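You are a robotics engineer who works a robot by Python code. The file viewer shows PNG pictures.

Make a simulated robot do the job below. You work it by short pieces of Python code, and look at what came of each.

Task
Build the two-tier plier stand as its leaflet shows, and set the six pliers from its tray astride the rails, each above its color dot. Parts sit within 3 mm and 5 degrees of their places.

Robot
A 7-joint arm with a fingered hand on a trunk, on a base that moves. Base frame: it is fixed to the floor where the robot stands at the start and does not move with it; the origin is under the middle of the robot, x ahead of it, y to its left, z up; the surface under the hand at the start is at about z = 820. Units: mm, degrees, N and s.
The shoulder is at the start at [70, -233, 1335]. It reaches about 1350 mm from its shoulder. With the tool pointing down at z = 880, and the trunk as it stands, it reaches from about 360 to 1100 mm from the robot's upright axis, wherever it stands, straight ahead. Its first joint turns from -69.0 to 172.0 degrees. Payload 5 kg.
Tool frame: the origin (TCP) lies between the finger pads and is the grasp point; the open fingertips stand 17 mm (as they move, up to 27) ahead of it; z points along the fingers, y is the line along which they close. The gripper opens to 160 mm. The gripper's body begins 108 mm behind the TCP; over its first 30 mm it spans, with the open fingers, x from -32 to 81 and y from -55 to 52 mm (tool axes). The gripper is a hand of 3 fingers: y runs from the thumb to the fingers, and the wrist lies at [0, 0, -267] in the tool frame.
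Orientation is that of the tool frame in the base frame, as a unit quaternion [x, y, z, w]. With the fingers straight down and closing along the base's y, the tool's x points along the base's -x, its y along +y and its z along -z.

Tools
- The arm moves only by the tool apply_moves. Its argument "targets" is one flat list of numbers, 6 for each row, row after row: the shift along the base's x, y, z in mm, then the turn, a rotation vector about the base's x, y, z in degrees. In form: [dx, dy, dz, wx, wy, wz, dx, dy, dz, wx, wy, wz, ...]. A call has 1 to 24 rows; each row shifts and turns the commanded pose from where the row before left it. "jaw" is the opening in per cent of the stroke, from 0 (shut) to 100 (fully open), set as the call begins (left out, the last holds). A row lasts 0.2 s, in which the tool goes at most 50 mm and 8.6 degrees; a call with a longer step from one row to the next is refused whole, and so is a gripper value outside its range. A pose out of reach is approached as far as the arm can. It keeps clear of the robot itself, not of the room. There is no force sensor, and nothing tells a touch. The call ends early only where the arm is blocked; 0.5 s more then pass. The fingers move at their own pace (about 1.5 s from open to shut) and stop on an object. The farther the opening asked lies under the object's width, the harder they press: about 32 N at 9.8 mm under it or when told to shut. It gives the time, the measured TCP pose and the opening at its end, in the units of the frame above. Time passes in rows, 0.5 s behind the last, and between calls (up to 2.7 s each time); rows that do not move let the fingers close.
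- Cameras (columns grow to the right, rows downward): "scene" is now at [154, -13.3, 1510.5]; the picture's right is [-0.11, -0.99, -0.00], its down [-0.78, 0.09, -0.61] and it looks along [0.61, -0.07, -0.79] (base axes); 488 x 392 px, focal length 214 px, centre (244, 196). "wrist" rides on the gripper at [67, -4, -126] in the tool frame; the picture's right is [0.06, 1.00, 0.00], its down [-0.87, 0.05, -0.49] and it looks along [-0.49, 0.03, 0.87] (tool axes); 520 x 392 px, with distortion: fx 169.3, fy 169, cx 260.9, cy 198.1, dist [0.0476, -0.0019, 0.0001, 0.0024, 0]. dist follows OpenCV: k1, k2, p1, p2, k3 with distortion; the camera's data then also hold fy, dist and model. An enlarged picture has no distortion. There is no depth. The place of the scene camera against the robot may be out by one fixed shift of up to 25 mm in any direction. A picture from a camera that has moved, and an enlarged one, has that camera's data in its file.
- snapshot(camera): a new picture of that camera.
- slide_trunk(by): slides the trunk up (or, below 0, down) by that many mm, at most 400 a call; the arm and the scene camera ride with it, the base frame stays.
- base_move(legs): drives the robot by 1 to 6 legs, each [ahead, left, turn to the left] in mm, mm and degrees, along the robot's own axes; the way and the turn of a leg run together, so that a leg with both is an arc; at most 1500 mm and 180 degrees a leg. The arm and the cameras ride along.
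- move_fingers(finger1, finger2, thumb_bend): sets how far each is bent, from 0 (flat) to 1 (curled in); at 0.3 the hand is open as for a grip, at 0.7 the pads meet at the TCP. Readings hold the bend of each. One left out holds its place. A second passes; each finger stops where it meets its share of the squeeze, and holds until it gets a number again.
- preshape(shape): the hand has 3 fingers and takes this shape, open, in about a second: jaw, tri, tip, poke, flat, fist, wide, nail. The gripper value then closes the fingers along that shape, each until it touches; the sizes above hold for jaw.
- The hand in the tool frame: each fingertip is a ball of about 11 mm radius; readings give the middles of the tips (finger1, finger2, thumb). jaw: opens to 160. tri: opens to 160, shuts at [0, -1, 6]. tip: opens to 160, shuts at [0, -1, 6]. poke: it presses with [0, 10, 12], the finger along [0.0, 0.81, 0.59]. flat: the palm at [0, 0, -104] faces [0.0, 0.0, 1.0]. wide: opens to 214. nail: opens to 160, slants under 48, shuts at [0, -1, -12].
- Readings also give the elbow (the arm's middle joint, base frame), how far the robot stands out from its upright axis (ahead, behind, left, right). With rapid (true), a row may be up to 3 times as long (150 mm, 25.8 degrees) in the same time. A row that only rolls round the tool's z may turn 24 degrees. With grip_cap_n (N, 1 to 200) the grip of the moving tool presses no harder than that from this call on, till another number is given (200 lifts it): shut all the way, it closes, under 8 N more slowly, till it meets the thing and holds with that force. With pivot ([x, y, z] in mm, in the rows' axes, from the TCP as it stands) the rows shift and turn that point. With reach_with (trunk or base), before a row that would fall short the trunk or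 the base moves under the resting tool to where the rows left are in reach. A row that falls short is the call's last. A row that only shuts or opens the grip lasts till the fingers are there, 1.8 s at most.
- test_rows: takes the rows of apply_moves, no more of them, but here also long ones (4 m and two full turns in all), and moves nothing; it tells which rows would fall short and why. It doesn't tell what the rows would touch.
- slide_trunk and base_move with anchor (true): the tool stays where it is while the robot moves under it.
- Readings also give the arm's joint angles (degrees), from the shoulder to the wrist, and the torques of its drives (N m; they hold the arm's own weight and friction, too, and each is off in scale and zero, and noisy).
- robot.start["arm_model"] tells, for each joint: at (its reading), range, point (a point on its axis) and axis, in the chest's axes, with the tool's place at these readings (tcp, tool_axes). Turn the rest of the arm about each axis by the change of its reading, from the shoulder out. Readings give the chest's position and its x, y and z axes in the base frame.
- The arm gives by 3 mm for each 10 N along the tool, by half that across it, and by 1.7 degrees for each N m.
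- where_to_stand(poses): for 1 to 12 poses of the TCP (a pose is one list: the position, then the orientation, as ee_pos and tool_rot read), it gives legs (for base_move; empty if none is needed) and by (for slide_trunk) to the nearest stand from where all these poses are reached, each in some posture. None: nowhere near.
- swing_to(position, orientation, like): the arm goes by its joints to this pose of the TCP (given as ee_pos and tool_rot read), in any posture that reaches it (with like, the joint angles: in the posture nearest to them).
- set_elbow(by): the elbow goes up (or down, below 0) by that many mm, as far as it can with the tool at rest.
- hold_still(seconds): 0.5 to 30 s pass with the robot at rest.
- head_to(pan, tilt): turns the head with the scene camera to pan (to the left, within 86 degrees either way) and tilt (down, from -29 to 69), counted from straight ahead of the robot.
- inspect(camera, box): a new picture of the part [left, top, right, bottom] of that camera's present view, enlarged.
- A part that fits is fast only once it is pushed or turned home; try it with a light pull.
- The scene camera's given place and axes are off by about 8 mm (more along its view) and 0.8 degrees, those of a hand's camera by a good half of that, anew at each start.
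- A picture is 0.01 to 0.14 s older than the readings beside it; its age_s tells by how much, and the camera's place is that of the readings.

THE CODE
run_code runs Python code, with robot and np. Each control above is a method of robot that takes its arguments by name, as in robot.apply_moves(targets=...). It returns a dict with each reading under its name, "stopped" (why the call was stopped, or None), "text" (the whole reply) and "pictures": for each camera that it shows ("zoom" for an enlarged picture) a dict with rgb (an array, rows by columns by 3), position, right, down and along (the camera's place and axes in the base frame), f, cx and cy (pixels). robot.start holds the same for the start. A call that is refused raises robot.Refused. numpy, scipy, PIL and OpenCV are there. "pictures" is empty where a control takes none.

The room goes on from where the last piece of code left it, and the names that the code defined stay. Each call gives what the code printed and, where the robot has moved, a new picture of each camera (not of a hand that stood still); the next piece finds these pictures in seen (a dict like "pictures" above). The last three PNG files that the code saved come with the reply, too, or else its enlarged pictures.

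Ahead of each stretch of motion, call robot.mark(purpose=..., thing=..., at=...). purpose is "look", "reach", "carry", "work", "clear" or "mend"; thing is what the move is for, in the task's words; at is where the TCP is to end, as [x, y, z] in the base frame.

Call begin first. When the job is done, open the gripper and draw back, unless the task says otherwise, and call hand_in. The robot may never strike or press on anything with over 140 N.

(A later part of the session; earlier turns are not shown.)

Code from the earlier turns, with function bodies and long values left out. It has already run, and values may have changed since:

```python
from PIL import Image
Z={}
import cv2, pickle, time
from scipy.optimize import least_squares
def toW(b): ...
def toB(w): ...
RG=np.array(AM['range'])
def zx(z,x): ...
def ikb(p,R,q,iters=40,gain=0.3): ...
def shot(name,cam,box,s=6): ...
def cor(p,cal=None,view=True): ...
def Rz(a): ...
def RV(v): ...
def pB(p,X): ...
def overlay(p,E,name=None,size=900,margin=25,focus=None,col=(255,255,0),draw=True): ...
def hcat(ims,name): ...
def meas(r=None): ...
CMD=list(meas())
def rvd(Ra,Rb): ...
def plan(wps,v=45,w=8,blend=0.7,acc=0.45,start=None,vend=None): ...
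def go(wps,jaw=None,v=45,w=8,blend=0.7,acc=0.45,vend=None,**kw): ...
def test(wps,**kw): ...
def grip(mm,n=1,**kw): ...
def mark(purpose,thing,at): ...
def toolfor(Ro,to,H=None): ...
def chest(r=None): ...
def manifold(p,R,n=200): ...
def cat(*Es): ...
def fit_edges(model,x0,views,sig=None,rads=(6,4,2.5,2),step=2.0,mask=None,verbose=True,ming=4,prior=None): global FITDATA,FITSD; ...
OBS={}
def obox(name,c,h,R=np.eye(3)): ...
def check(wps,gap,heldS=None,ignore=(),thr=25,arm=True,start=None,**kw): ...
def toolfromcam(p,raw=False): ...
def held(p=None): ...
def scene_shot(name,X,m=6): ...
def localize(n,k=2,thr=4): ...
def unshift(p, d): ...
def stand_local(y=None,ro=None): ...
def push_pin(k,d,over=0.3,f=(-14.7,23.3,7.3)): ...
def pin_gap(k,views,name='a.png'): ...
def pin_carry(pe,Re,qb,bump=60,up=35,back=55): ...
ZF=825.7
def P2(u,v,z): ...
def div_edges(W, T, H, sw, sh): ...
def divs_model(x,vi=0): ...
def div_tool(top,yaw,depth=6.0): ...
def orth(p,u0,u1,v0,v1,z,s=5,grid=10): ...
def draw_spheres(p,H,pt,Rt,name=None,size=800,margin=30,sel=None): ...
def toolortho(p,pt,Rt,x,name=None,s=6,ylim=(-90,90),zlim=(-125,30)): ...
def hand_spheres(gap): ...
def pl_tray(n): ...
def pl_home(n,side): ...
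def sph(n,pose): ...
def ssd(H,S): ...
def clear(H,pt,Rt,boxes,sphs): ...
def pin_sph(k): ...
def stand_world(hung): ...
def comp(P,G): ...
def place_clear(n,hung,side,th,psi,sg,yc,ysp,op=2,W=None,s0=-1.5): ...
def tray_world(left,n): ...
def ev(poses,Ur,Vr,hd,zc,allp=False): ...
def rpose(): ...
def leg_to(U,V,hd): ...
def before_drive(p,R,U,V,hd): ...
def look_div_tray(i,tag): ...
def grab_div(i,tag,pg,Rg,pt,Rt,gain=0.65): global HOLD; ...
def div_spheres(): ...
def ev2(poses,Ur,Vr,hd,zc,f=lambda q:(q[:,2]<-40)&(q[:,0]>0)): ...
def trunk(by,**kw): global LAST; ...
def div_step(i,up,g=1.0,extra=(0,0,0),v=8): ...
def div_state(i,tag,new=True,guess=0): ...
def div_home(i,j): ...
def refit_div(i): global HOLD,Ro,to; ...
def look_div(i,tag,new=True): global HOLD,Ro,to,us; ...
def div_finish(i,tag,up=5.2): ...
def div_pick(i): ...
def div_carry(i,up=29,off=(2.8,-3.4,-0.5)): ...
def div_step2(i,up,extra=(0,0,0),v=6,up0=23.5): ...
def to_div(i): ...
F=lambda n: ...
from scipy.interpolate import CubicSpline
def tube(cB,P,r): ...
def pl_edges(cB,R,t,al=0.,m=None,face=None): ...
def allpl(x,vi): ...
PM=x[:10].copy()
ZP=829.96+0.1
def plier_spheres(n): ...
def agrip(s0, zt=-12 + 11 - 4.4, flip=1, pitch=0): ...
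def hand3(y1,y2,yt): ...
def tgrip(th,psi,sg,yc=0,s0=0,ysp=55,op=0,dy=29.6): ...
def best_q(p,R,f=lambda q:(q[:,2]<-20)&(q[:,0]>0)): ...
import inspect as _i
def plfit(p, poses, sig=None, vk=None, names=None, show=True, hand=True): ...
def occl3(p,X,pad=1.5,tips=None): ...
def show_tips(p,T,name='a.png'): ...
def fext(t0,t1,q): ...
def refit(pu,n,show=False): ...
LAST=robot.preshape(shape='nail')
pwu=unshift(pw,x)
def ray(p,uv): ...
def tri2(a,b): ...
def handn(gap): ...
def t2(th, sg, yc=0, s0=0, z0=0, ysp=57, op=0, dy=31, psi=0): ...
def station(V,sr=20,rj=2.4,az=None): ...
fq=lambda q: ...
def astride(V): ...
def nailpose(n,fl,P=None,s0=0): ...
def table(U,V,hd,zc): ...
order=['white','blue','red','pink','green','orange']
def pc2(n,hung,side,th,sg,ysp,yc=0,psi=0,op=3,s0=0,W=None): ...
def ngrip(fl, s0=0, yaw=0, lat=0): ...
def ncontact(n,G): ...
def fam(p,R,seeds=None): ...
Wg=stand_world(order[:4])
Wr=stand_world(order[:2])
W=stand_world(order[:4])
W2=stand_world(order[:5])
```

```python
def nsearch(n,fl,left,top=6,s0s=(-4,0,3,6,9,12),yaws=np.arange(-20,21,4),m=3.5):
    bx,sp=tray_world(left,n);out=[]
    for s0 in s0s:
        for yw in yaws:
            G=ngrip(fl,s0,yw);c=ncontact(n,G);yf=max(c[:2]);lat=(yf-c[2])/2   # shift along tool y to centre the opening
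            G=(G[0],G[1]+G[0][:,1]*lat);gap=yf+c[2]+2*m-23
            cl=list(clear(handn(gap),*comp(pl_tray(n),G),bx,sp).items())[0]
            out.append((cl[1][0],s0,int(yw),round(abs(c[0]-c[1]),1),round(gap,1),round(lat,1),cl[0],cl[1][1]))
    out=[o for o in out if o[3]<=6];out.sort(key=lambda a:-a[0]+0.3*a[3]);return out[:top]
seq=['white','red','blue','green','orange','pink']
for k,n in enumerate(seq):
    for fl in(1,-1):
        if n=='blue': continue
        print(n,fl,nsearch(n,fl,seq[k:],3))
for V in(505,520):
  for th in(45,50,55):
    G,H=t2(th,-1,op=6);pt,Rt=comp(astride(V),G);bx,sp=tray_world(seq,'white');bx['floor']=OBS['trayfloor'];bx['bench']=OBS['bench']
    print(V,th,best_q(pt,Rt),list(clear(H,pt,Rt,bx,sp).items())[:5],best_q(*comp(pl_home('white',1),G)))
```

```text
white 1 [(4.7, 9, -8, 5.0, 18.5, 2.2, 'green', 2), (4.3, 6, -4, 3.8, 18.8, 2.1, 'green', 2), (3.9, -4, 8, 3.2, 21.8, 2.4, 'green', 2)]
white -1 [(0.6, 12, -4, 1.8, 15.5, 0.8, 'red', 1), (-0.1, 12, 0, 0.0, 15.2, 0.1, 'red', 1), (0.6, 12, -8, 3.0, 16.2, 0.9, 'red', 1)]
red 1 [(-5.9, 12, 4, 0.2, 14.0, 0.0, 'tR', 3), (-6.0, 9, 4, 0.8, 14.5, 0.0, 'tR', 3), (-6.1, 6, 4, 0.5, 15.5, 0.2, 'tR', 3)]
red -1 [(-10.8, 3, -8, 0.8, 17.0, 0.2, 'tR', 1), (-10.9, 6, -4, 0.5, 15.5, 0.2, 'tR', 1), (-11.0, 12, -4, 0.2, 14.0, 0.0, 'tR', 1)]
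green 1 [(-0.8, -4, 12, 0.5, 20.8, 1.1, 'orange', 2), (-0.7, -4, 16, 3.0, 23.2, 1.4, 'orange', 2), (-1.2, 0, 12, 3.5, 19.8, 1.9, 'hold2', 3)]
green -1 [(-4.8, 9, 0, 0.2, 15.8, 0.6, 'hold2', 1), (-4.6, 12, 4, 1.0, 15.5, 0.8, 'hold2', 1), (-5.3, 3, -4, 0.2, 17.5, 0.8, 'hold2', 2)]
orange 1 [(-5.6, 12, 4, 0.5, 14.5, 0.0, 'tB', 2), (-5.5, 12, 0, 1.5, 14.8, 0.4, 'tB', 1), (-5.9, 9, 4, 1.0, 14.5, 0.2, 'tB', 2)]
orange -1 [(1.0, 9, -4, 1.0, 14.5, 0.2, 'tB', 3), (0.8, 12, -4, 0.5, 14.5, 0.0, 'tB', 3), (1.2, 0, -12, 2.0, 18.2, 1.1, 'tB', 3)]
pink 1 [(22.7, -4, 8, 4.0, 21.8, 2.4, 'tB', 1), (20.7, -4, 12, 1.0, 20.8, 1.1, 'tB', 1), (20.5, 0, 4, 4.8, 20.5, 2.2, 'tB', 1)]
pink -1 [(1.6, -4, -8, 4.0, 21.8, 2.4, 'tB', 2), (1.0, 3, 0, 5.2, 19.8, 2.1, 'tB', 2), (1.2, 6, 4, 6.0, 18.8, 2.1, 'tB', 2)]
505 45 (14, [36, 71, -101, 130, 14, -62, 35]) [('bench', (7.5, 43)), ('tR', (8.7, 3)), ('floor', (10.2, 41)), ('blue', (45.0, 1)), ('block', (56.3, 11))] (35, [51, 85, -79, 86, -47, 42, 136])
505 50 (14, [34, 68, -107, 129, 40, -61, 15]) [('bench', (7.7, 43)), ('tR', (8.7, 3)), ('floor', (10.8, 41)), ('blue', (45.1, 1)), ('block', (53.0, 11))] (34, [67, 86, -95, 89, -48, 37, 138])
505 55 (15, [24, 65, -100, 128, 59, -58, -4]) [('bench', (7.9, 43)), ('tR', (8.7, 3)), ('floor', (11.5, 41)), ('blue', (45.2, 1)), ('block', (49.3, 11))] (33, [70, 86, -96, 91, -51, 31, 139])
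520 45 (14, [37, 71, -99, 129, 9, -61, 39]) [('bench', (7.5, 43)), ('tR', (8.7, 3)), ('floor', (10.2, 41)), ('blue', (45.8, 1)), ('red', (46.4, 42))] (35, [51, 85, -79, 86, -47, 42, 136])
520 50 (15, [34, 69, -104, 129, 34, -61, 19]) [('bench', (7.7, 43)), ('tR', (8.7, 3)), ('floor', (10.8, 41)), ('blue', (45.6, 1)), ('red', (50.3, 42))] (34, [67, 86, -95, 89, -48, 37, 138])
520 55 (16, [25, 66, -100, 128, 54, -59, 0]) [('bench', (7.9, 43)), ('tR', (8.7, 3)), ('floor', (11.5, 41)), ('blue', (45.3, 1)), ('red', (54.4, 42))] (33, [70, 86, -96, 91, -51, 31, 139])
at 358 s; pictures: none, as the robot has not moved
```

```python
refit(pwu,'white')
def ntarget(n,fl,s0,yw,gap,mf=3.2):
    G=ngrip(fl,s0,yw);c=ncontact(n,G);lat=max(c[:2])+mf-(gap/2+10.9);G=(G[0],G[1]+G[0][:,1]*lat)
    print('contacts',c,'lat',lat,'thumb room',gap/2+12.1-lat-c[2]);return G
G=ntarget('white',1,4,2,22.8);pk,Rk=comp(pl_tray('white'),G);bx,sp=tray_world(seq,'white');print(pk,list(clear(handn(22.8),pk,Rk,bx,sp).items())[:3])
off=toolfromcam(pwu)[0]-CMD[0];tg=pk-off+[0,0,3]
mark('reach','white pliers',pk)
go([(tg+[0,0,22],Rk),(tg,Rk)],v=16,vend=0.25)
def wlook(name,known,box=(130,60,400,300),s=5):
    Z[name]=shot(name,'wrist',list(box),s=s);p=cor(Z[name]);x=plfit(p,known,show=False);pu=unshift(p,x);pt,Rt=toolfromcam(pu)
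    print('true',pt,'rot',rvd(Rt,CMD[1]),'off',pt-CMD[0]);return pu
def occl3(p,X,pad=1.5,tips=None):
    st=p['st'];pt,Rt=toolfromcam(p) if p['cam']=='wrist' else meas(st);T=np.array(tips if tips is not None else st['fingertips'])
    H=handn(T[:2,1].mean()-T[2,1]-23) if T[2,2]<-4 else hand3(T[0,1],T[1,1],-T[2,1])
    if p['cam']=='wrist': H=H[H[:,4]<30]
    c0=toB(p['position']);C=H[:,:3]@Rt.T+pt-c0;d=X-c0;L=np.linalg.norm(d,axis=1);d/=L[:,None]
    t=d@C.T;perp=np.sqrt(np.maximum((C**2).sum(1)[None]-t*t,0))
    return ((perp<H[None,:,3]+pad)&(t>0)&(t-8<L[:,None])).any(1)
pu=wlook('w100',['white','red','blue'],box=(130,0,460,320),s=4);print('want',pk)
def closeup(pu,name='a.png',E=None,w=45,size=1000):
    pt,Rt=toolfromcam(pu);F=np.array([[40,-w,-5],[40,w,-5],[-45,-w,-5],[-45,w,-5]])@Rt.T+pt
    im=overlay(pu,E if E is not None else np.zeros((0,4,3)),None,size,focus=F,margin=5);Image.fromarray(np.clip(255*(im/255.)**0.75,0,255).astype(np.uint8)).save(name)
closeup(pu)
```

```text
x [-0.09  0.05 -0.11] 
sd [0.07 0.07 0.07] 
 n/med [(168, 0.3)]
white [431.35 634.68 -84.97]
contacts [17.25, 17.75, 15.5] lat -1.3500000000000014 thumb room 9.350000000000001
[433.04 630.86 825.2 ] [('green', (2.7, 2)), ('red', (6.3, 3)), ('tR', (32.5, 13))]
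t 359.9 pos [431.44 630.82 827.7 ] err [-4.17  2.14 -0.76] rot err [0.14 0.09 0.34] gap 22.4 stopped None 
 q [79.3, 44.5, -120.2, 106.0, -55.0, -17.6, 65.6] tau [43.57, 5.21, 13.99, 5.16, 0.12, -0.07, 0.04] 
 tips [[14.8, 20.7, -10.9], [-14.9, 22.3, -12.0], [-0.6, -23.5, -13.2]] [0.7, 0.7, 0.55]
x [ 0.03 -0.45  0.02  0.    0.   -0.15] 
sd [0.11 0.07 0.04 0.03 0.05 0.01] 
 n/med [(474, 0.45)]
true [432.78 631.26 827.7 ] rot [0.19 0.06 0.46] off [-2.83  2.57 -0.76]
want [433.04 630.86 825.2 ]
at 360 s; pictures: scene, wrist, a.png
```

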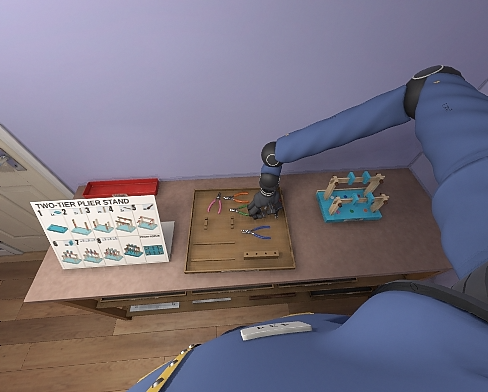

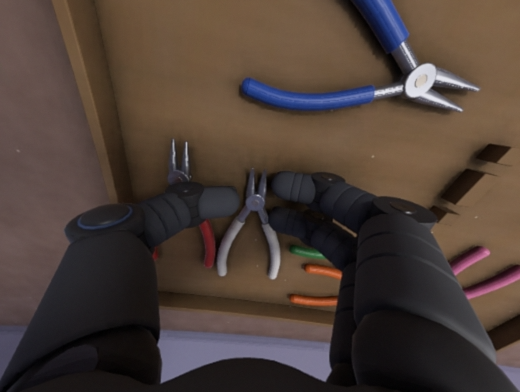

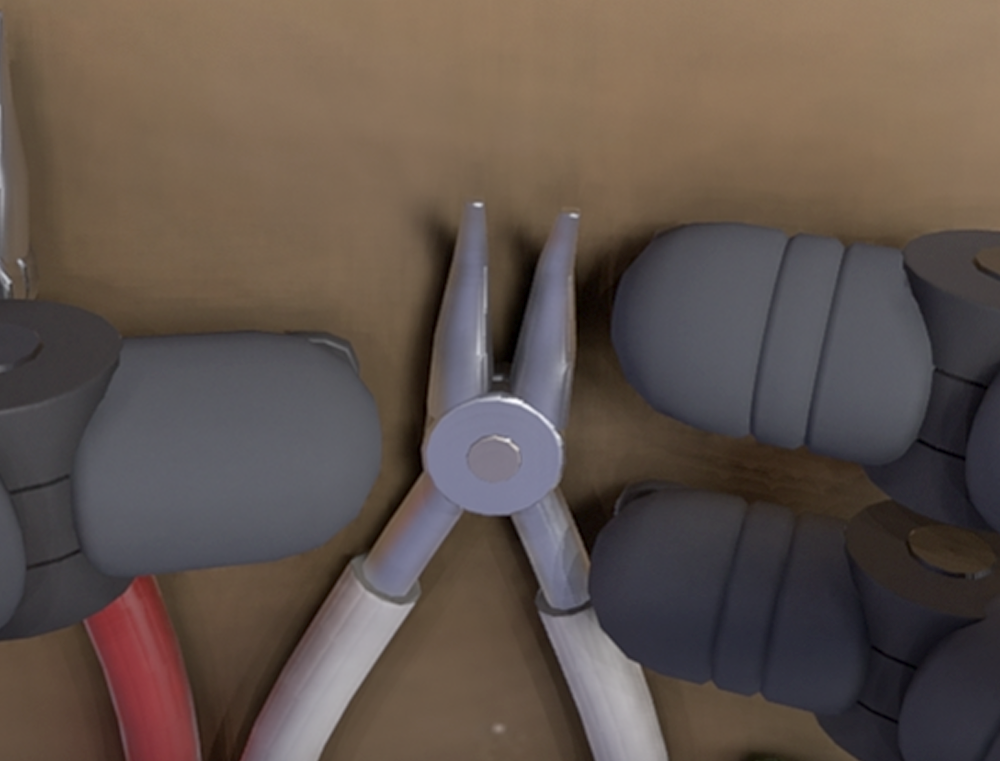

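```python
t0=LAST['joint torques']
go([(CMD[0]+[0,0,-4],Rk)],v=4)
print('dF',fext(t0,LAST['joint torques'],LAST['joint angles']))
pu=wlook('w101',['white','red','blue'],box=(130,0,460,320),s=4);closeup(pu)
```

```text
t 360.7 pos [430.77 631.25 826.5 ] err [-4.85  2.56  2.04] rot err [ 0.17 -0.27  0.38] gap 22.4 stopped None 
 q [79.2, 44.3, -120.2, 105.8, -55.2, -17.7, 65.7] tau [41.08, 3.91, 13.82, 4.99, 0.97, -0.12, -0.11] 
 tips [[14.8, 20.7, -10.9], [-14.9, 22.3, -12.0], [-0.6, -23.5, -13.2]] [0.7, 0.7, 0.55]
dF [ 2.36 -0.71  5.39]
x [-0.55 -0.69 -0.76  0.02  0.02 -0.01] 
sd [0.11 0.07 0.04 0.03 0.05 0.01] 
 n/med [(480, 0.47)]
true [432.89 631.74 827.03] rot [ 0.28 -0.19  0.45] off [-2.73  3.05  2.57]
at 361 s; pictures: scene, wrist, a.png
```

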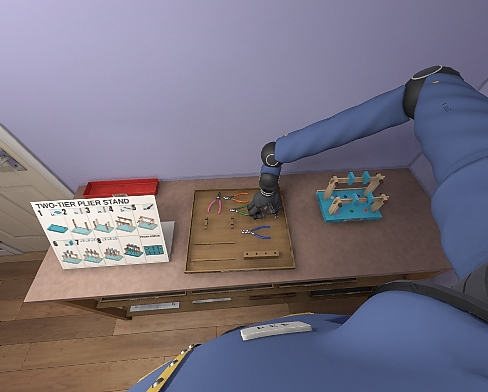

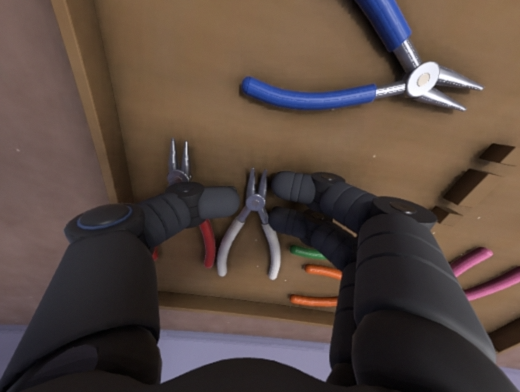

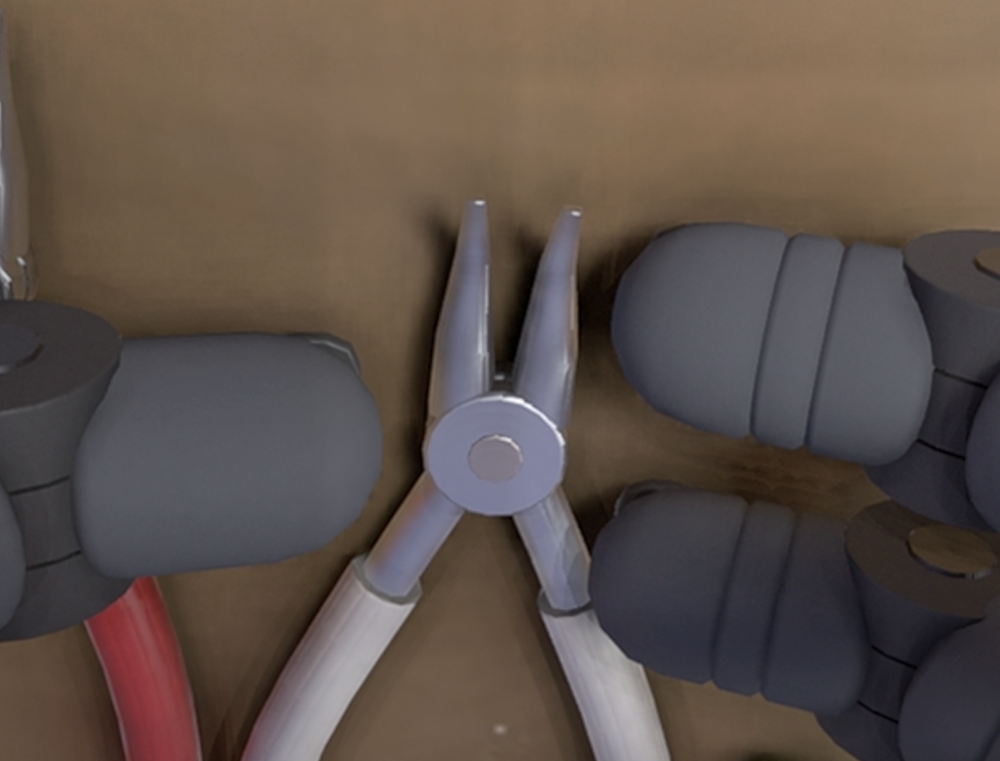

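```python
grip(0,grip_cap_n=8)
pu=wlook('w102',['red','blue'],box=(130,0,460,320),s=4);closeup(pu,'a.png')
mark('carry','white pliers',astride(515)[1])
go([(CMD[0]+[0,0,30],Rk)],v=8)
pu=wlook('w103',['red','blue'],box=(130,0,460,340),s=4);closeup(pu,'b.png')
```

```text
t 362.0 pos [432.43 632.21 825.2 ] err [-3.18  3.52  0.74] rot err [0.25 0.06 0.38] gap 11.6 stopped None 
 q [79.1, 44.4, -120.2, 105.7, -54.9, -17.7, 65.5] tau [41.55, 3.47, 15.0, 6.13, -0.11, -0.15, -0.09] 
 tips [[15.7, 13.5, -11.9], [-14.6, 15.4, -11.4], [0.2, -17.8, -13.6]] [0.73, 0.72, 0.58]
x [ 0.1  -0.72 -0.37  0.11 -0.29  0.06] 
sd [0.14 0.13 0.05 0.06 0.06 0.01] 
 n/med [(254, 0.57)]
true [432.18 631.78 825.04] rot [0.12 0.29 0.42] off [-3.43  3.09  0.58]
t 363.6 pos [431.67 630.8  852.7 ] err [-3.95  2.11 -1.76] rot err [0.27 0.17 0.38] gap 8.9 stopped None 
 q [81.5, 45.3, -120.1, 108.2, -56.7, -16.8, 67.1] tau [43.12, 1.5, 15.22, 5.53, 0.06, 0.05, 0.04] 
 tips [[15.7, 13.5, -11.9], [-14.9, 14.9, -12.0], [-0.2, -17.9, -12.6]] [0.73, 0.72, 0.58]
x [-0.21 -1.29 -0.27  0.16 -0.01 -0.05] 
sd [0.23 0.23 0.05 0.09 0.08 0.02] 
 n/med [(267, 0.54)]
true [432.55 631.89 852.35] rot [-0.04  0.18  0.5 ] off [-3.07  3.2  -2.11]
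at 364 s; pictures: scene, wrist, a.png, b.png
```

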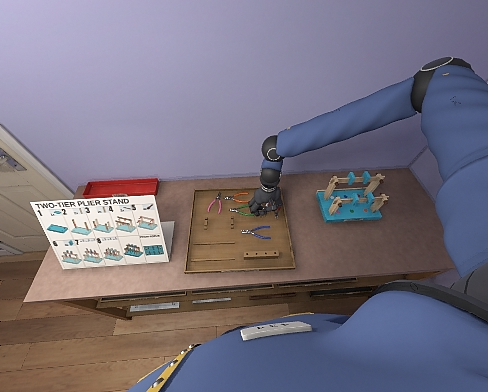

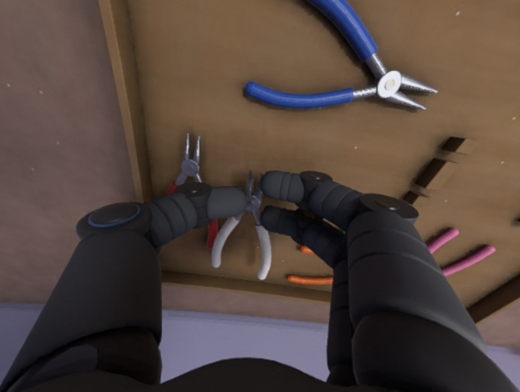

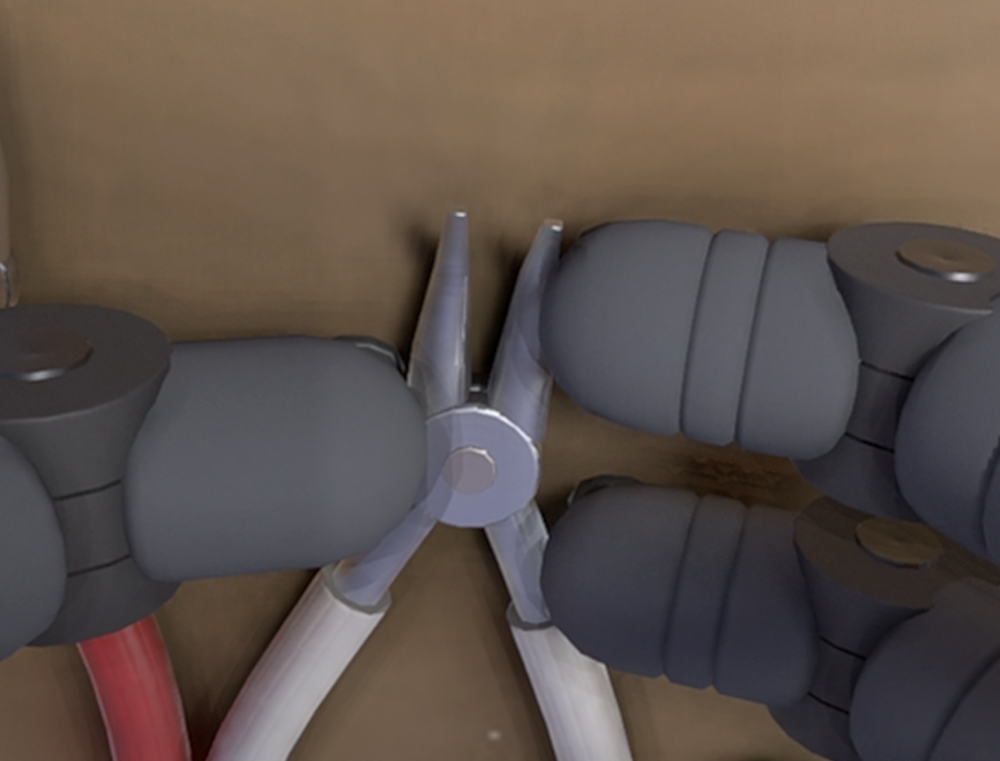

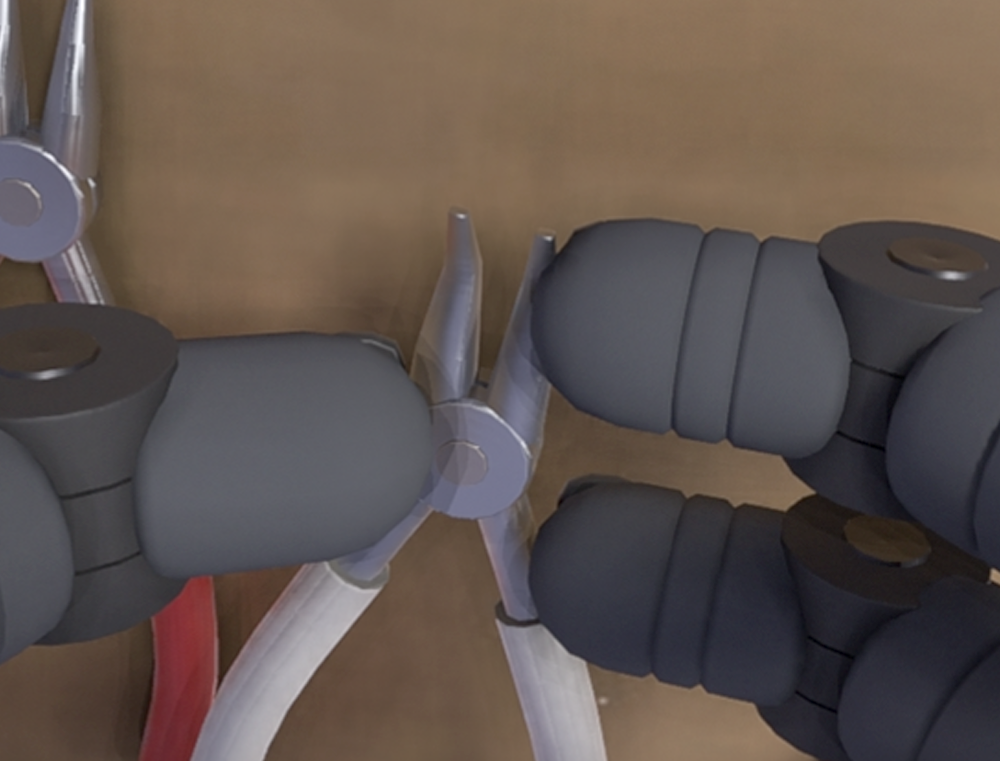

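```python
def fit_pl(views,R0,t0,sig=(4,4,4,15,15,8),starts=None,name='a.png',rads=(14,8,4,2.5,2),extra=None,al=False):
    # x: shift in B, rotation vector in the plier's own frame
    def pose(x): return R0@RV(x[3:6]),t0+x[:3]
    def M(x,vi): return pl_edges(toB(views[vi]['position']),*pose(x),al=x[6] if al else 0.)
    def mask(vi,X,uv,I):
        bad=occl3(views[vi],X,1.0)
        if extra: bad|=extra(views[vi],X)
        return ~bad
    best=None
    for s in(starts or [np.zeros(6)]):
        x=fit_edges(M,np.r_[s,0] if al else s,views,sig=list(sig)+[3]*al,rads=rads,ming=3,step=1.2,mask=mask,verbose=False)
        sc=sum((d[4]*np.exp(-(e/0.8)**2)).sum() for d,e in zip(*FITDATA) if d is not None)
        if best is None or sc>best[0]: best=(sc,x,FITSD,[(len(e),round(float(np.median(abs(e))),2)) for e in FITDATA[1] if len(e)])
    x=best[1];print('fit',x,'sd',best[2],best[3],round(best[0]))
    if name: hcat([overlay(p,M(x,i),None,800,focus=M(x,i)[:,0],margin=35 if p['cam']=='wrist' else 20) for i,p in enumerate(views)],name)
    return pose(x)
pw=cor(Z['w103']);pt,Rt=toolfromcam(pw);R0,t0=pl_tray('white');t0=t0+[0.8,0,27.3]
Rh,th_=fit_pl([pw],R0,t0,starts=[np.array([0,0,0,r,p_,0.]) for r in(-25,-12,0,12) for p_ in(0,-6)])
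HOLD=(Rt.T@Rh,Rt.T@(th_-pt));print(Rh,th_,HOLD)
S=sph('white',(Rh,th_));print('lowest',(S[:,2]-S[:,3]).min()-ZF)
```

```text
fit [ -0.91   7.59 -12.53 -31.42   8.37   0.67] sd [0.09 0.58 0.95 0.38 0.54 0.18] [(112, 0.63)] 49
[[ 0.06  0.85  0.53]
 [-0.99  0.12 -0.09]
 [-0.14 -0.52  0.84]] [431.24 642.27 844.83] (array([[ 0.99, -0.01,  0.16],
       [ 0.07, -0.86, -0.51],
       [ 0.14,  0.52, -0.85]]), array([-11.35,  -0.34,   7.45]))
lowest 9.764929863228758
at 364 s; pictures: a.png
```

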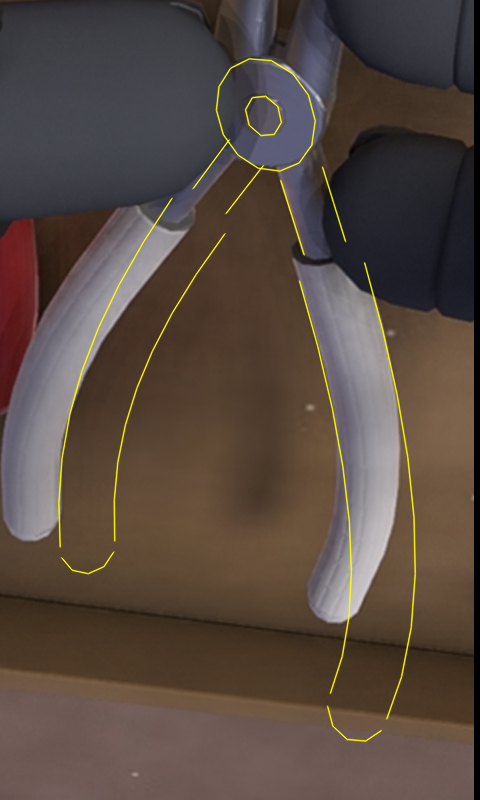

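```python
from scipy import ndimage as ndi
def cmask(p,n):
    hsv=cv2.cvtColor(cv2.GaussianBlur(p['rgb'],(0,0),1.0),cv2.COLOR_RGB2HSV).astype(float);h,s,v=hsv[...,0]*2,hsv[...,1]/255,hsv[...,2]/255
    hd=lambda c:np.abs((h-c+180)%360-180)
    if n=='white': m=(s<0.16)&(v>0.40)
    elif n=='red': m=(hd(355)<11)&(s>0.52)
    elif n=='orange': m=(hd(19)<8)&(s>0.66)
    elif n=='pink': m=(hd(328)<16)&(s>0.33)
    elif n=='green': m=(hd(125)<35)&(s>0.33)
    else: m=(hd(228)<14)&(s>0.5)
    return ndi.binary_opening(m,iterations=2)
def coarse_pl(views,n,R0,t0,sig=(3,3,3,20,20,10),starts=None):
    SD=[]
    for p in views: m=cmask(p,n);SD.append(ndi.distance_transform_edt(~m)-ndi.distance_transform_edt(m))
    cs=CubicSpline([19.46,41.3,65.9,89.26],PM[4:8]);ss=np.linspace(24,89,14);L=np.r_[np.c_[-ss,cs(ss),0*ss],np.c_[-ss,-cs(ss),0*ss]];Tp=np.array([[-94,25.8,0],[-94,-25.8,0.]])
    def res(x):
        R=R0@RV(x[3:]);t=t0+x[:3];o=[]
        for p,sd in zip(views,SD):
            X=np.r_[L,Tp]@R.T+t;uv=pB(p,X);dep=(toW(X)-p['position'])@p['along'];k=p['f']/dep
            ok=~occl3(p,X,4)&(uv[:,0]>3)&(uv[:,1]>3)&(uv[:,0]<sd.shape[1]-4)&(uv[:,1]<sd.shape[0]-4)
            d=ndi.map_coordinates(sd,uv[:,::-1].T,order=1,mode='nearest')/k;e=np.r_[np.maximum(d[:-2]+4,0),2.5*d[-2:]];o.append(np.where(ok,e,1.0))
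        return np.concatenate(o+[x/np.array(sig)])
    so=min([least_squares(res,np.array(s,float),loss='soft_l1',diff_step=None,x_scale=np.array(sig)/3.,max_nfev=40) for s in (starts or [[0,0,0,r,q,y] for r in(-20,0,20) for q in(-10,10) for y in(0,)])],key=lambda s:s.cost)
    print('coarse',so.x,round(so.cost,1));return R0@RV(so.x[3:]),t0+so.x[:3]
scene_shot('s103',np.array([[380,590,826],[520,590,826],[380,740,826],[520,740,826],[400,600,900]]),m=25);psn=localize('s103',k=4,thr=6)
R1,t1=coarse_pl([pw],'white',R0,t0)
Rh,th_=fit_pl([pw],R1,t1,sig=(2,2,2,6,6,4),rads=(8,4,2.5,2),name=None)
hcat([overlay(p,pl_edges(toB(p['position']),Rh,th_),None,800,focus=sph('white',(Rh,th_))[:,:3],margin=35) for p in(pw,psn)],'a.png')
HOLD=(Rt.T@Rh,Rt.T@(th_-pt));print(Rh,th_,HOLD)
S=sph('white',(Rh,th_));print('lowest',(S[:,2]-S[:,3]).min()-ZF)
```

```text
localize s103 15 specks [ 0.68  3.22 -0.84] [-0.01 -0.04 -0.02] med px 0.09
coarse [ 2.91  1.25 -0.83  8.07 -8.41 -2.08] 8.3
fit [ -1.25   2.98  -7.05 -15.95   6.34  -1.23] sd [0.07 0.11 0.21 0.26 0.13 0.06] [(243, 0.75)] 108
[[ 0.02  0.99  0.13]
 [-1.    0.02  0.04]
 [ 0.03 -0.13  0.99]] [433.81 638.9  849.48] (array([[ 0.99,  0.11, -0.02],
       [ 0.11, -0.99, -0.13],
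       [-0.04,  0.13, -0.99]]), array([-7.69, -2.44,  2.79]))
lowest 12.857991043052493
at 364 s; pictures: a.png
```

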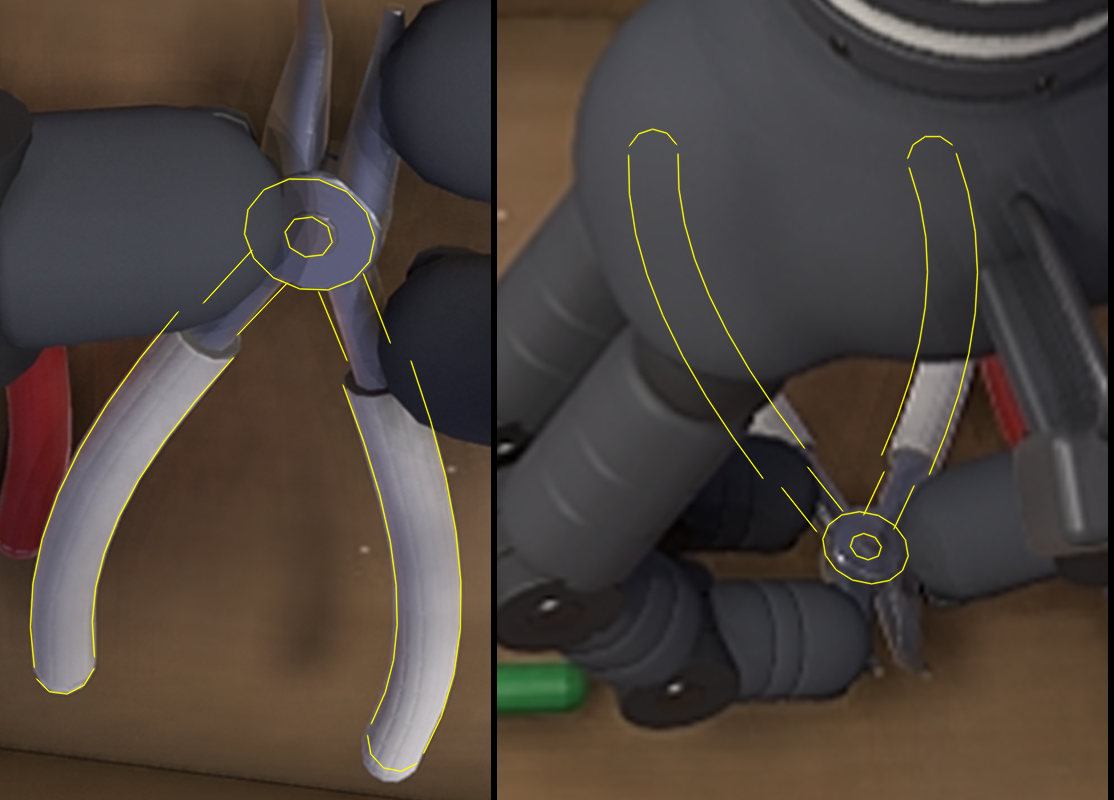

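```python
st=[np.array([0,0,0,r,q,y,]) for r in(-30,-20,-10) for q in(-4,4) for y in(-2,)]
for al in(False,True):
    Rh,th_=fit_pl([pw,psn],R0,t0+[1.5,2,-3],sig=(2,2,2,20,10,6),starts=st,rads=(14,8,4,2.5,2),name='a.png' if al else 'b.png',al=al)
    print(Rt.T@(th_-pt))
```

```text
fit [ -0.    -1.6    0.79 -14.55  -1.07  -4.28] sd [0.05 0.15 0.25 0.27 0.12 0.06] [(215, 0.54), (91, 0.56)] 172
[-3.93 -1.76 -2.89]
fit [ 0.21 -2.53  2.2  -9.4  -3.26 -4.53 -0.86] sd [0.05 0.2  0.32 0.14 0.12 0.05 0.04] [(255, 0.31), (94, 0.35)] 245
[-2.99 -1.85 -4.3 ]
at 364 s; pictures: b.png, a.png
```

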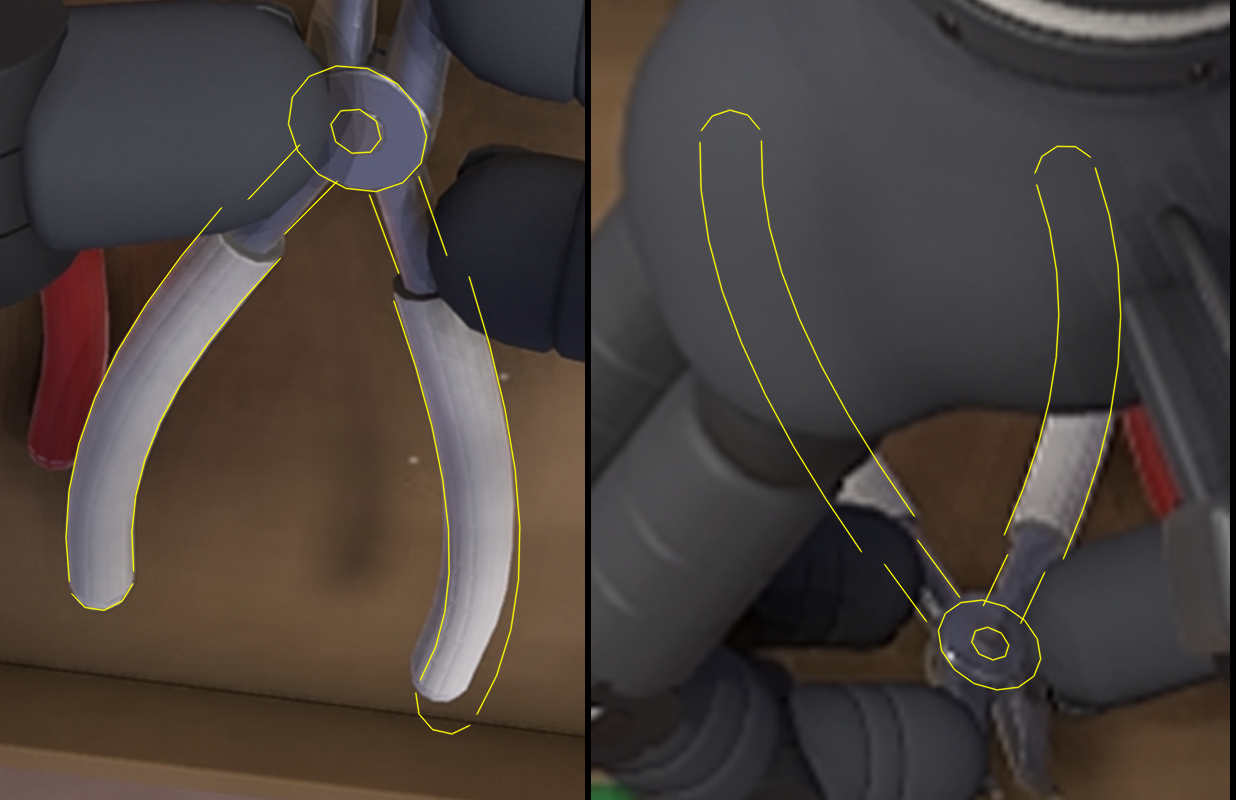

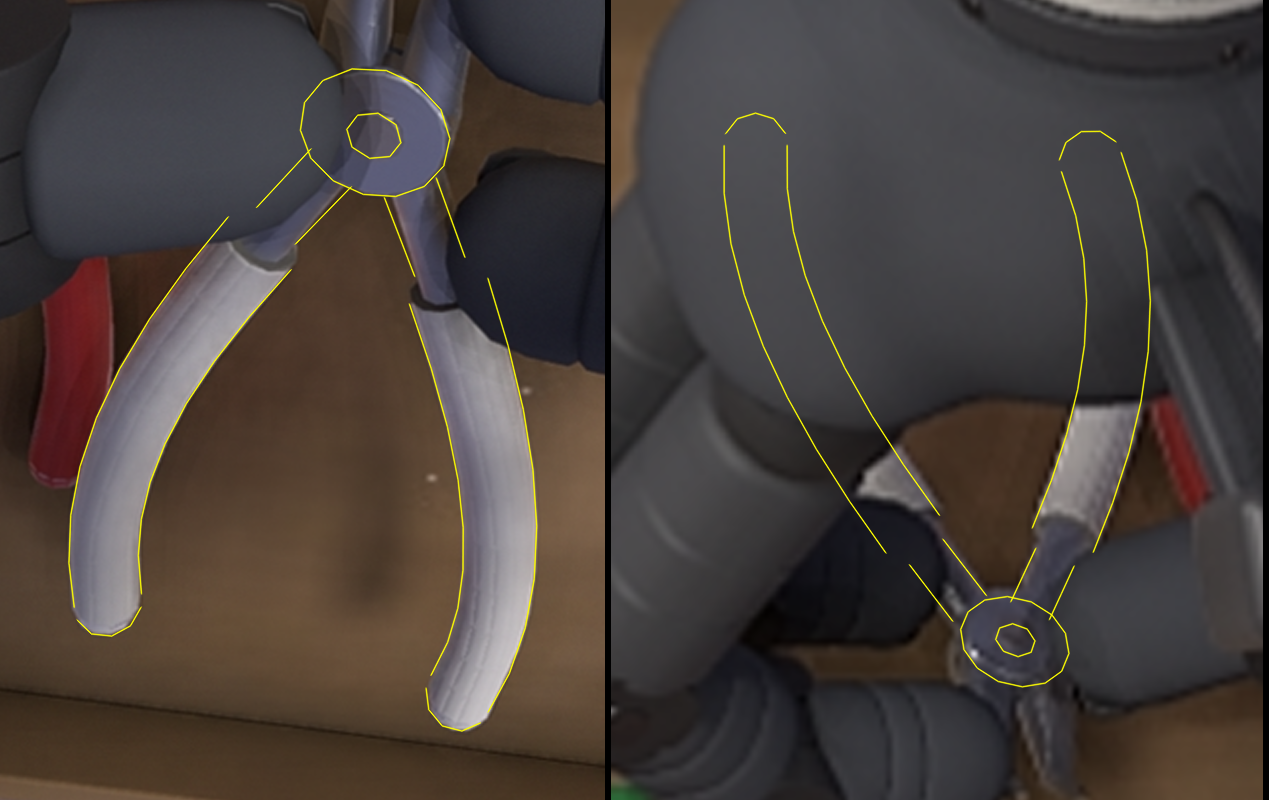

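```python
HOLD=(Rt.T@Rh,Rt.T@(th_-pt));offc=pt-CMD[0];Roff=Rt@CMD[1].T;print(offc,rvd(Rt,CMD[1]))
Ps=astride(512);ps_,Rs_=toolfor(*Ps);print(ps_,rvd(Rs_,Rt),best_q(ps_,Rs_))
bx,sp=tray_world(seq,'white');print(list(clear(handn(10),ps_,Rs_,bx,sp).items())[:3],list(clear(handn(26),ps_,Rs_,bx,sp).items())[:3])
S=sph('white',Ps);print({m:round(ssd(S,sp[m])[0],1) for m in('red','blue')})
hs=sph('white',HOLD);Rc_=Roff.T@Rs_
wps=[(CMD[0]+[12,-14,20],CMD[1]),(ps_-offc+[-6,6,32],Rc_),(ps_-offc+[0,0,9],Rc_)]
check(wps,12,heldS=hs,thr=30,v=28,w=5);test(wps,v=28,w=5)
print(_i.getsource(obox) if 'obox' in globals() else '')
```

```text
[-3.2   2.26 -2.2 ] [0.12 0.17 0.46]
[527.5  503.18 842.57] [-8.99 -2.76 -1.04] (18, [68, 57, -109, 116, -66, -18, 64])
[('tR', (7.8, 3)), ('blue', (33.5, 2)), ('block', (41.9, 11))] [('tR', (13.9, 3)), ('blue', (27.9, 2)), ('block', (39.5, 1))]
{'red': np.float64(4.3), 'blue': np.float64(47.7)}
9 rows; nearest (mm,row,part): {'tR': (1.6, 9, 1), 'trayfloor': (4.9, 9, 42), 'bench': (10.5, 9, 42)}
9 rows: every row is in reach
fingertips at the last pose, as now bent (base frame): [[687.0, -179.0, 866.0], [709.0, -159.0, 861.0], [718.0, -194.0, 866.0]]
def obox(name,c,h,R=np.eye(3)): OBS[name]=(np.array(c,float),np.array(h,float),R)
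at 364 s; pictures: scene, wrist
```

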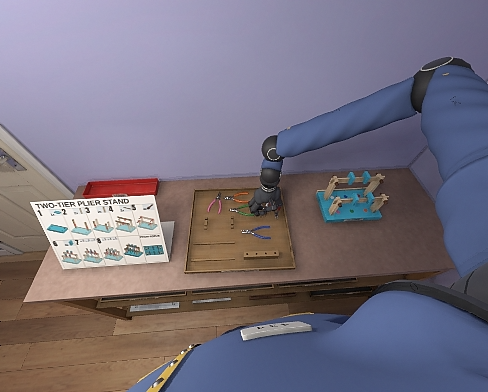

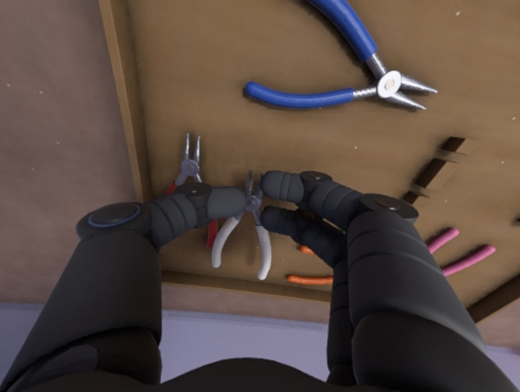

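```python
def chk(wps,H,heldS=None,sp=None,ignore=(),thr=25,start=None,**kw):
    rows,P,R=plan(wps,start=start,**kw);s=start or CMD;P=np.r_[[s[0]],P];R=np.r_[[s[1]],R]
    if heldS is not None: H=np.r_[H,np.c_[heldS,np.full(len(heldS),99)]]
    best={}
    for i in range(len(P)-1):
        for t in(0.25,0.5,0.75,1):
            p=P[i]*(1-t)+P[i+1]*t+OFFC;r=RV(rvd(R[i+1],R[i])*t)@R[i]
            for n,(d,k) in clear(H,p,r,{k:b for k,b in OBS.items() if k not in ignore},sp or {}).items():
                if d<best.get(n,(thr,))[0]: best[n]=(d,i+t,k)
    m=min(best.values())[0] if best else thr
    print(len(rows),'rows; nearest (mm,row,part):',dict(sorted(best.items(),key=lambda a:a[1][0])));return m
OFFC=np.array([-3,2.5,-1.])
Ps=astride(506);ps_,Rs_=toolfor(*Ps);Rc_=Roff.T@Rs_
wps=[(CMD[0]+[12,-14,20],CMD[1]),(ps_-offc+[-6,6,32],Rc_),(ps_-offc+[0,0,9],Rc_)]
m=chk(wps,handn(10),hs,sp,v=28,w=5)
if m>5:
    mark('carry','white pliers',ps_);go(wps,v=28,w=5,vend=0.3)
    Z['w104']=shot('w104','wrist',[130,30,420,340],s=4);pw=cor(Z['w104']);pt,Rt=toolfromcam(pw);print(pt-CMD[0])
    R0,t0=held(pw);Rh,th_=fit_pl([pw],R0,t0,sig=(.7,.7,.7,4,4,3),rads=(8,4,2.5,2),name=None,al=True)
    def rim_edges(k='tR'):
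        c,h,Rb=OBS[k];E=[]
        ax=int(np.argmax(h));o=1-ax
        for s in(-1,1):
            for a in np.arange(-h[ax]+6,h[ax]-26,20.):
                P=np.zeros((2,3));P[:,ax]=[a,a+20];P[:,o]=s*h[o];X=P@Rb.T+c;X[:,2]=841.3;E.append([X[0],X[1],[0,0,1],[0,0,1]])
        return np.array(E,float)
    E=cat(pl_edges(toB(pw['position']),Rh,th_),rim_edges())
    Image.fromarray(overlay(pw,E,None,1000,focus=np.r_[sph('white',(Rh,th_))[:,:3],[th_+[0,-80,-10],th_+[50,0,0],th_-[50,0,0]]],margin=20)).save('a.png');print(th_,Ps[1])
```

```text
9 rows; nearest (mm,row,part): {'tR': (8.2, 9, 99), 'bench': (9.7, 9, 99), 'trayfloor': (9.8, 9, 99), 'red': (11.1, 9, 99)}
t 365.9 pos [527.75 498.48 853.1 ] err [-2.88  3.56 -0.67] rot err [0.05 0.   0.47] gap 8.2 stopped None 
 q [80.3, 54.2, -124.1, 118.4, -59.5, -16.2, 68.5] tau [35.05, 3.97, 15.11, 9.17, -0.25, 0.06, -0.27] 
 tips [[15.2, 12.4, -11.6], [-14.9, 14.9, -12.0], [-0.2, -17.9, -12.6]] [0.73, 0.72, 0.58]
[-1.52  2.17 -0.61]
fit [-0.06 -0.1  -0.17 -0.67  0.12  0.07 -1.09] sd [0.05 0.16 0.37 0.16 0.13 0.05 0.04] [(257, 0.31)] 194
[530.35 500.82 856.81] [528.75 500.99 846.39]
at 366 s; pictures: scene, wrist, a.png
```

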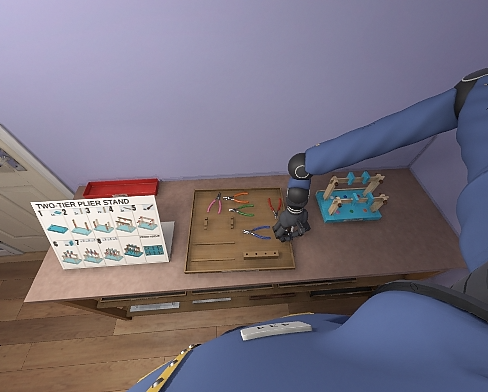

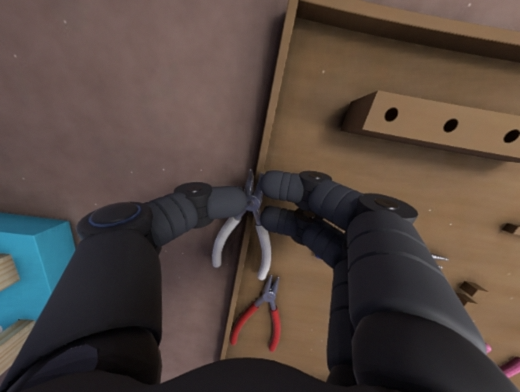

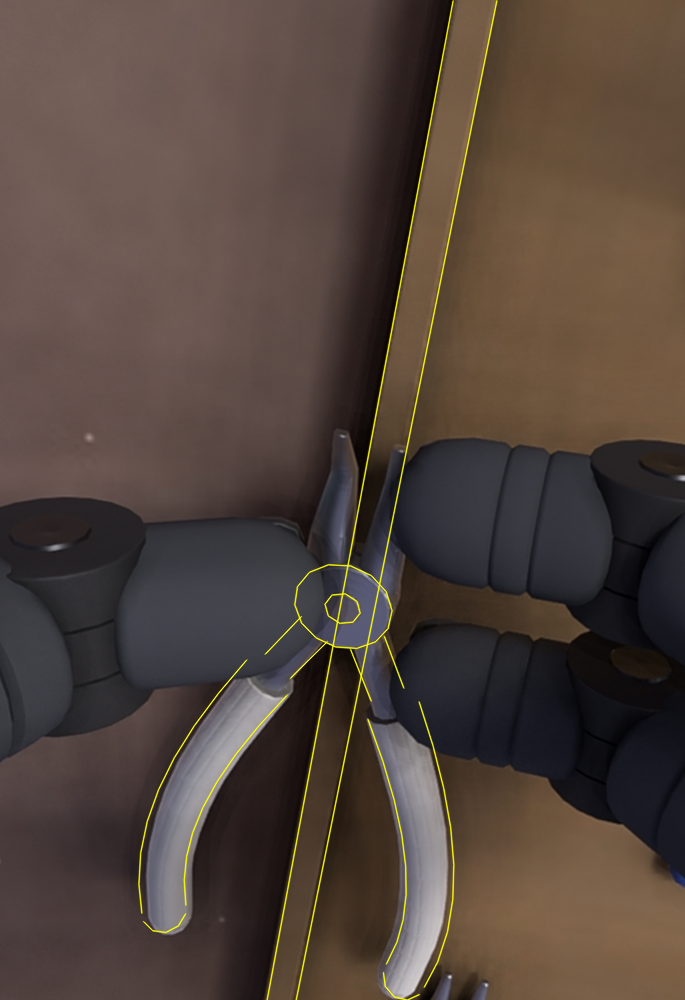

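```python
d=Ps[1]-th_;go([(CMD[0]+[d[0],0,-4],CMD[1]),(CMD[0]+[d[0],0,d[2]-0.3],CMD[1])],v=6,vend=0.3)
mark('clear','white pliers',CMD[0])
grip(24)
Z['w105']=shot('w105','wrist',[130,30,420,340],s=4);pw=cor(Z['w105']);pt,Rt=toolfromcam(pw);print(pt-CMD[0])
Rh,th_=fit_pl([pw],*Ps,sig=(1.5,1.5,.5,2,2,4),rads=(14,8,4,2.5,2),name=None,al=True)
E=cat(pl_edges(toB(pw['position']),Rh,th_),rim_edges())
Image.fromarray(overlay(pw,E,None,1000,focus=np.r_[sph('white',(Rh,th_))[:,:3],[th_+[0,-50,-10],th_+[50,0,0],th_-[50,0,0]]],margin=20)).save('a.png');print(th_,Ps[1])
```

```text
t 366.9 pos [526.32 496.19 844.7 ] err [-2.72  1.27  1.65] rot err [ 0.17 -0.03  0.33] gap 8.5 stopped None 
 q [79.4, 53.6, -124.0, 117.7, -58.9, -16.7, 68.4] tau [34.76, 4.17, 14.26, 5.7, 1.25, -0.31, -0.24] 
 tips [[15.0, 13.2, -11.3], [-15.0, 13.5, -13.0], [-0.2, -17.9, -12.6]] [0.73, 0.73, 0.58]
t 368.3 pos [525.78 497.59 843.5 ] err [-3.26  2.67  0.45] rot err [0.08 0.11 0.46] gap 23.2 stopped None 
 q [79.3, 53.6, -124.0, 117.5, -58.7, -16.7, 68.2] tau [34.99, 4.07, 14.08, 8.84, -0.19, 0.27, -0.05] 
 tips [[14.9, 22.9, -10.8], [-15.1, 21.7, -12.2], [0.1, -24.2, -12.8]] [0.69, 0.7, 0.55]
[-3.23  3.48 -0.56]
fit [-0.94  4.01  1.17  0.23 -0.35 -3.43  1.35] sd [0.05 0.16 0.36 0.18 0.13 0.05 0.04] [(242, 0.43)] 136
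[527.81 505.   847.56] [528.75 500.99 846.39]
at 368 s; pictures: scene, wrist, a.png
```

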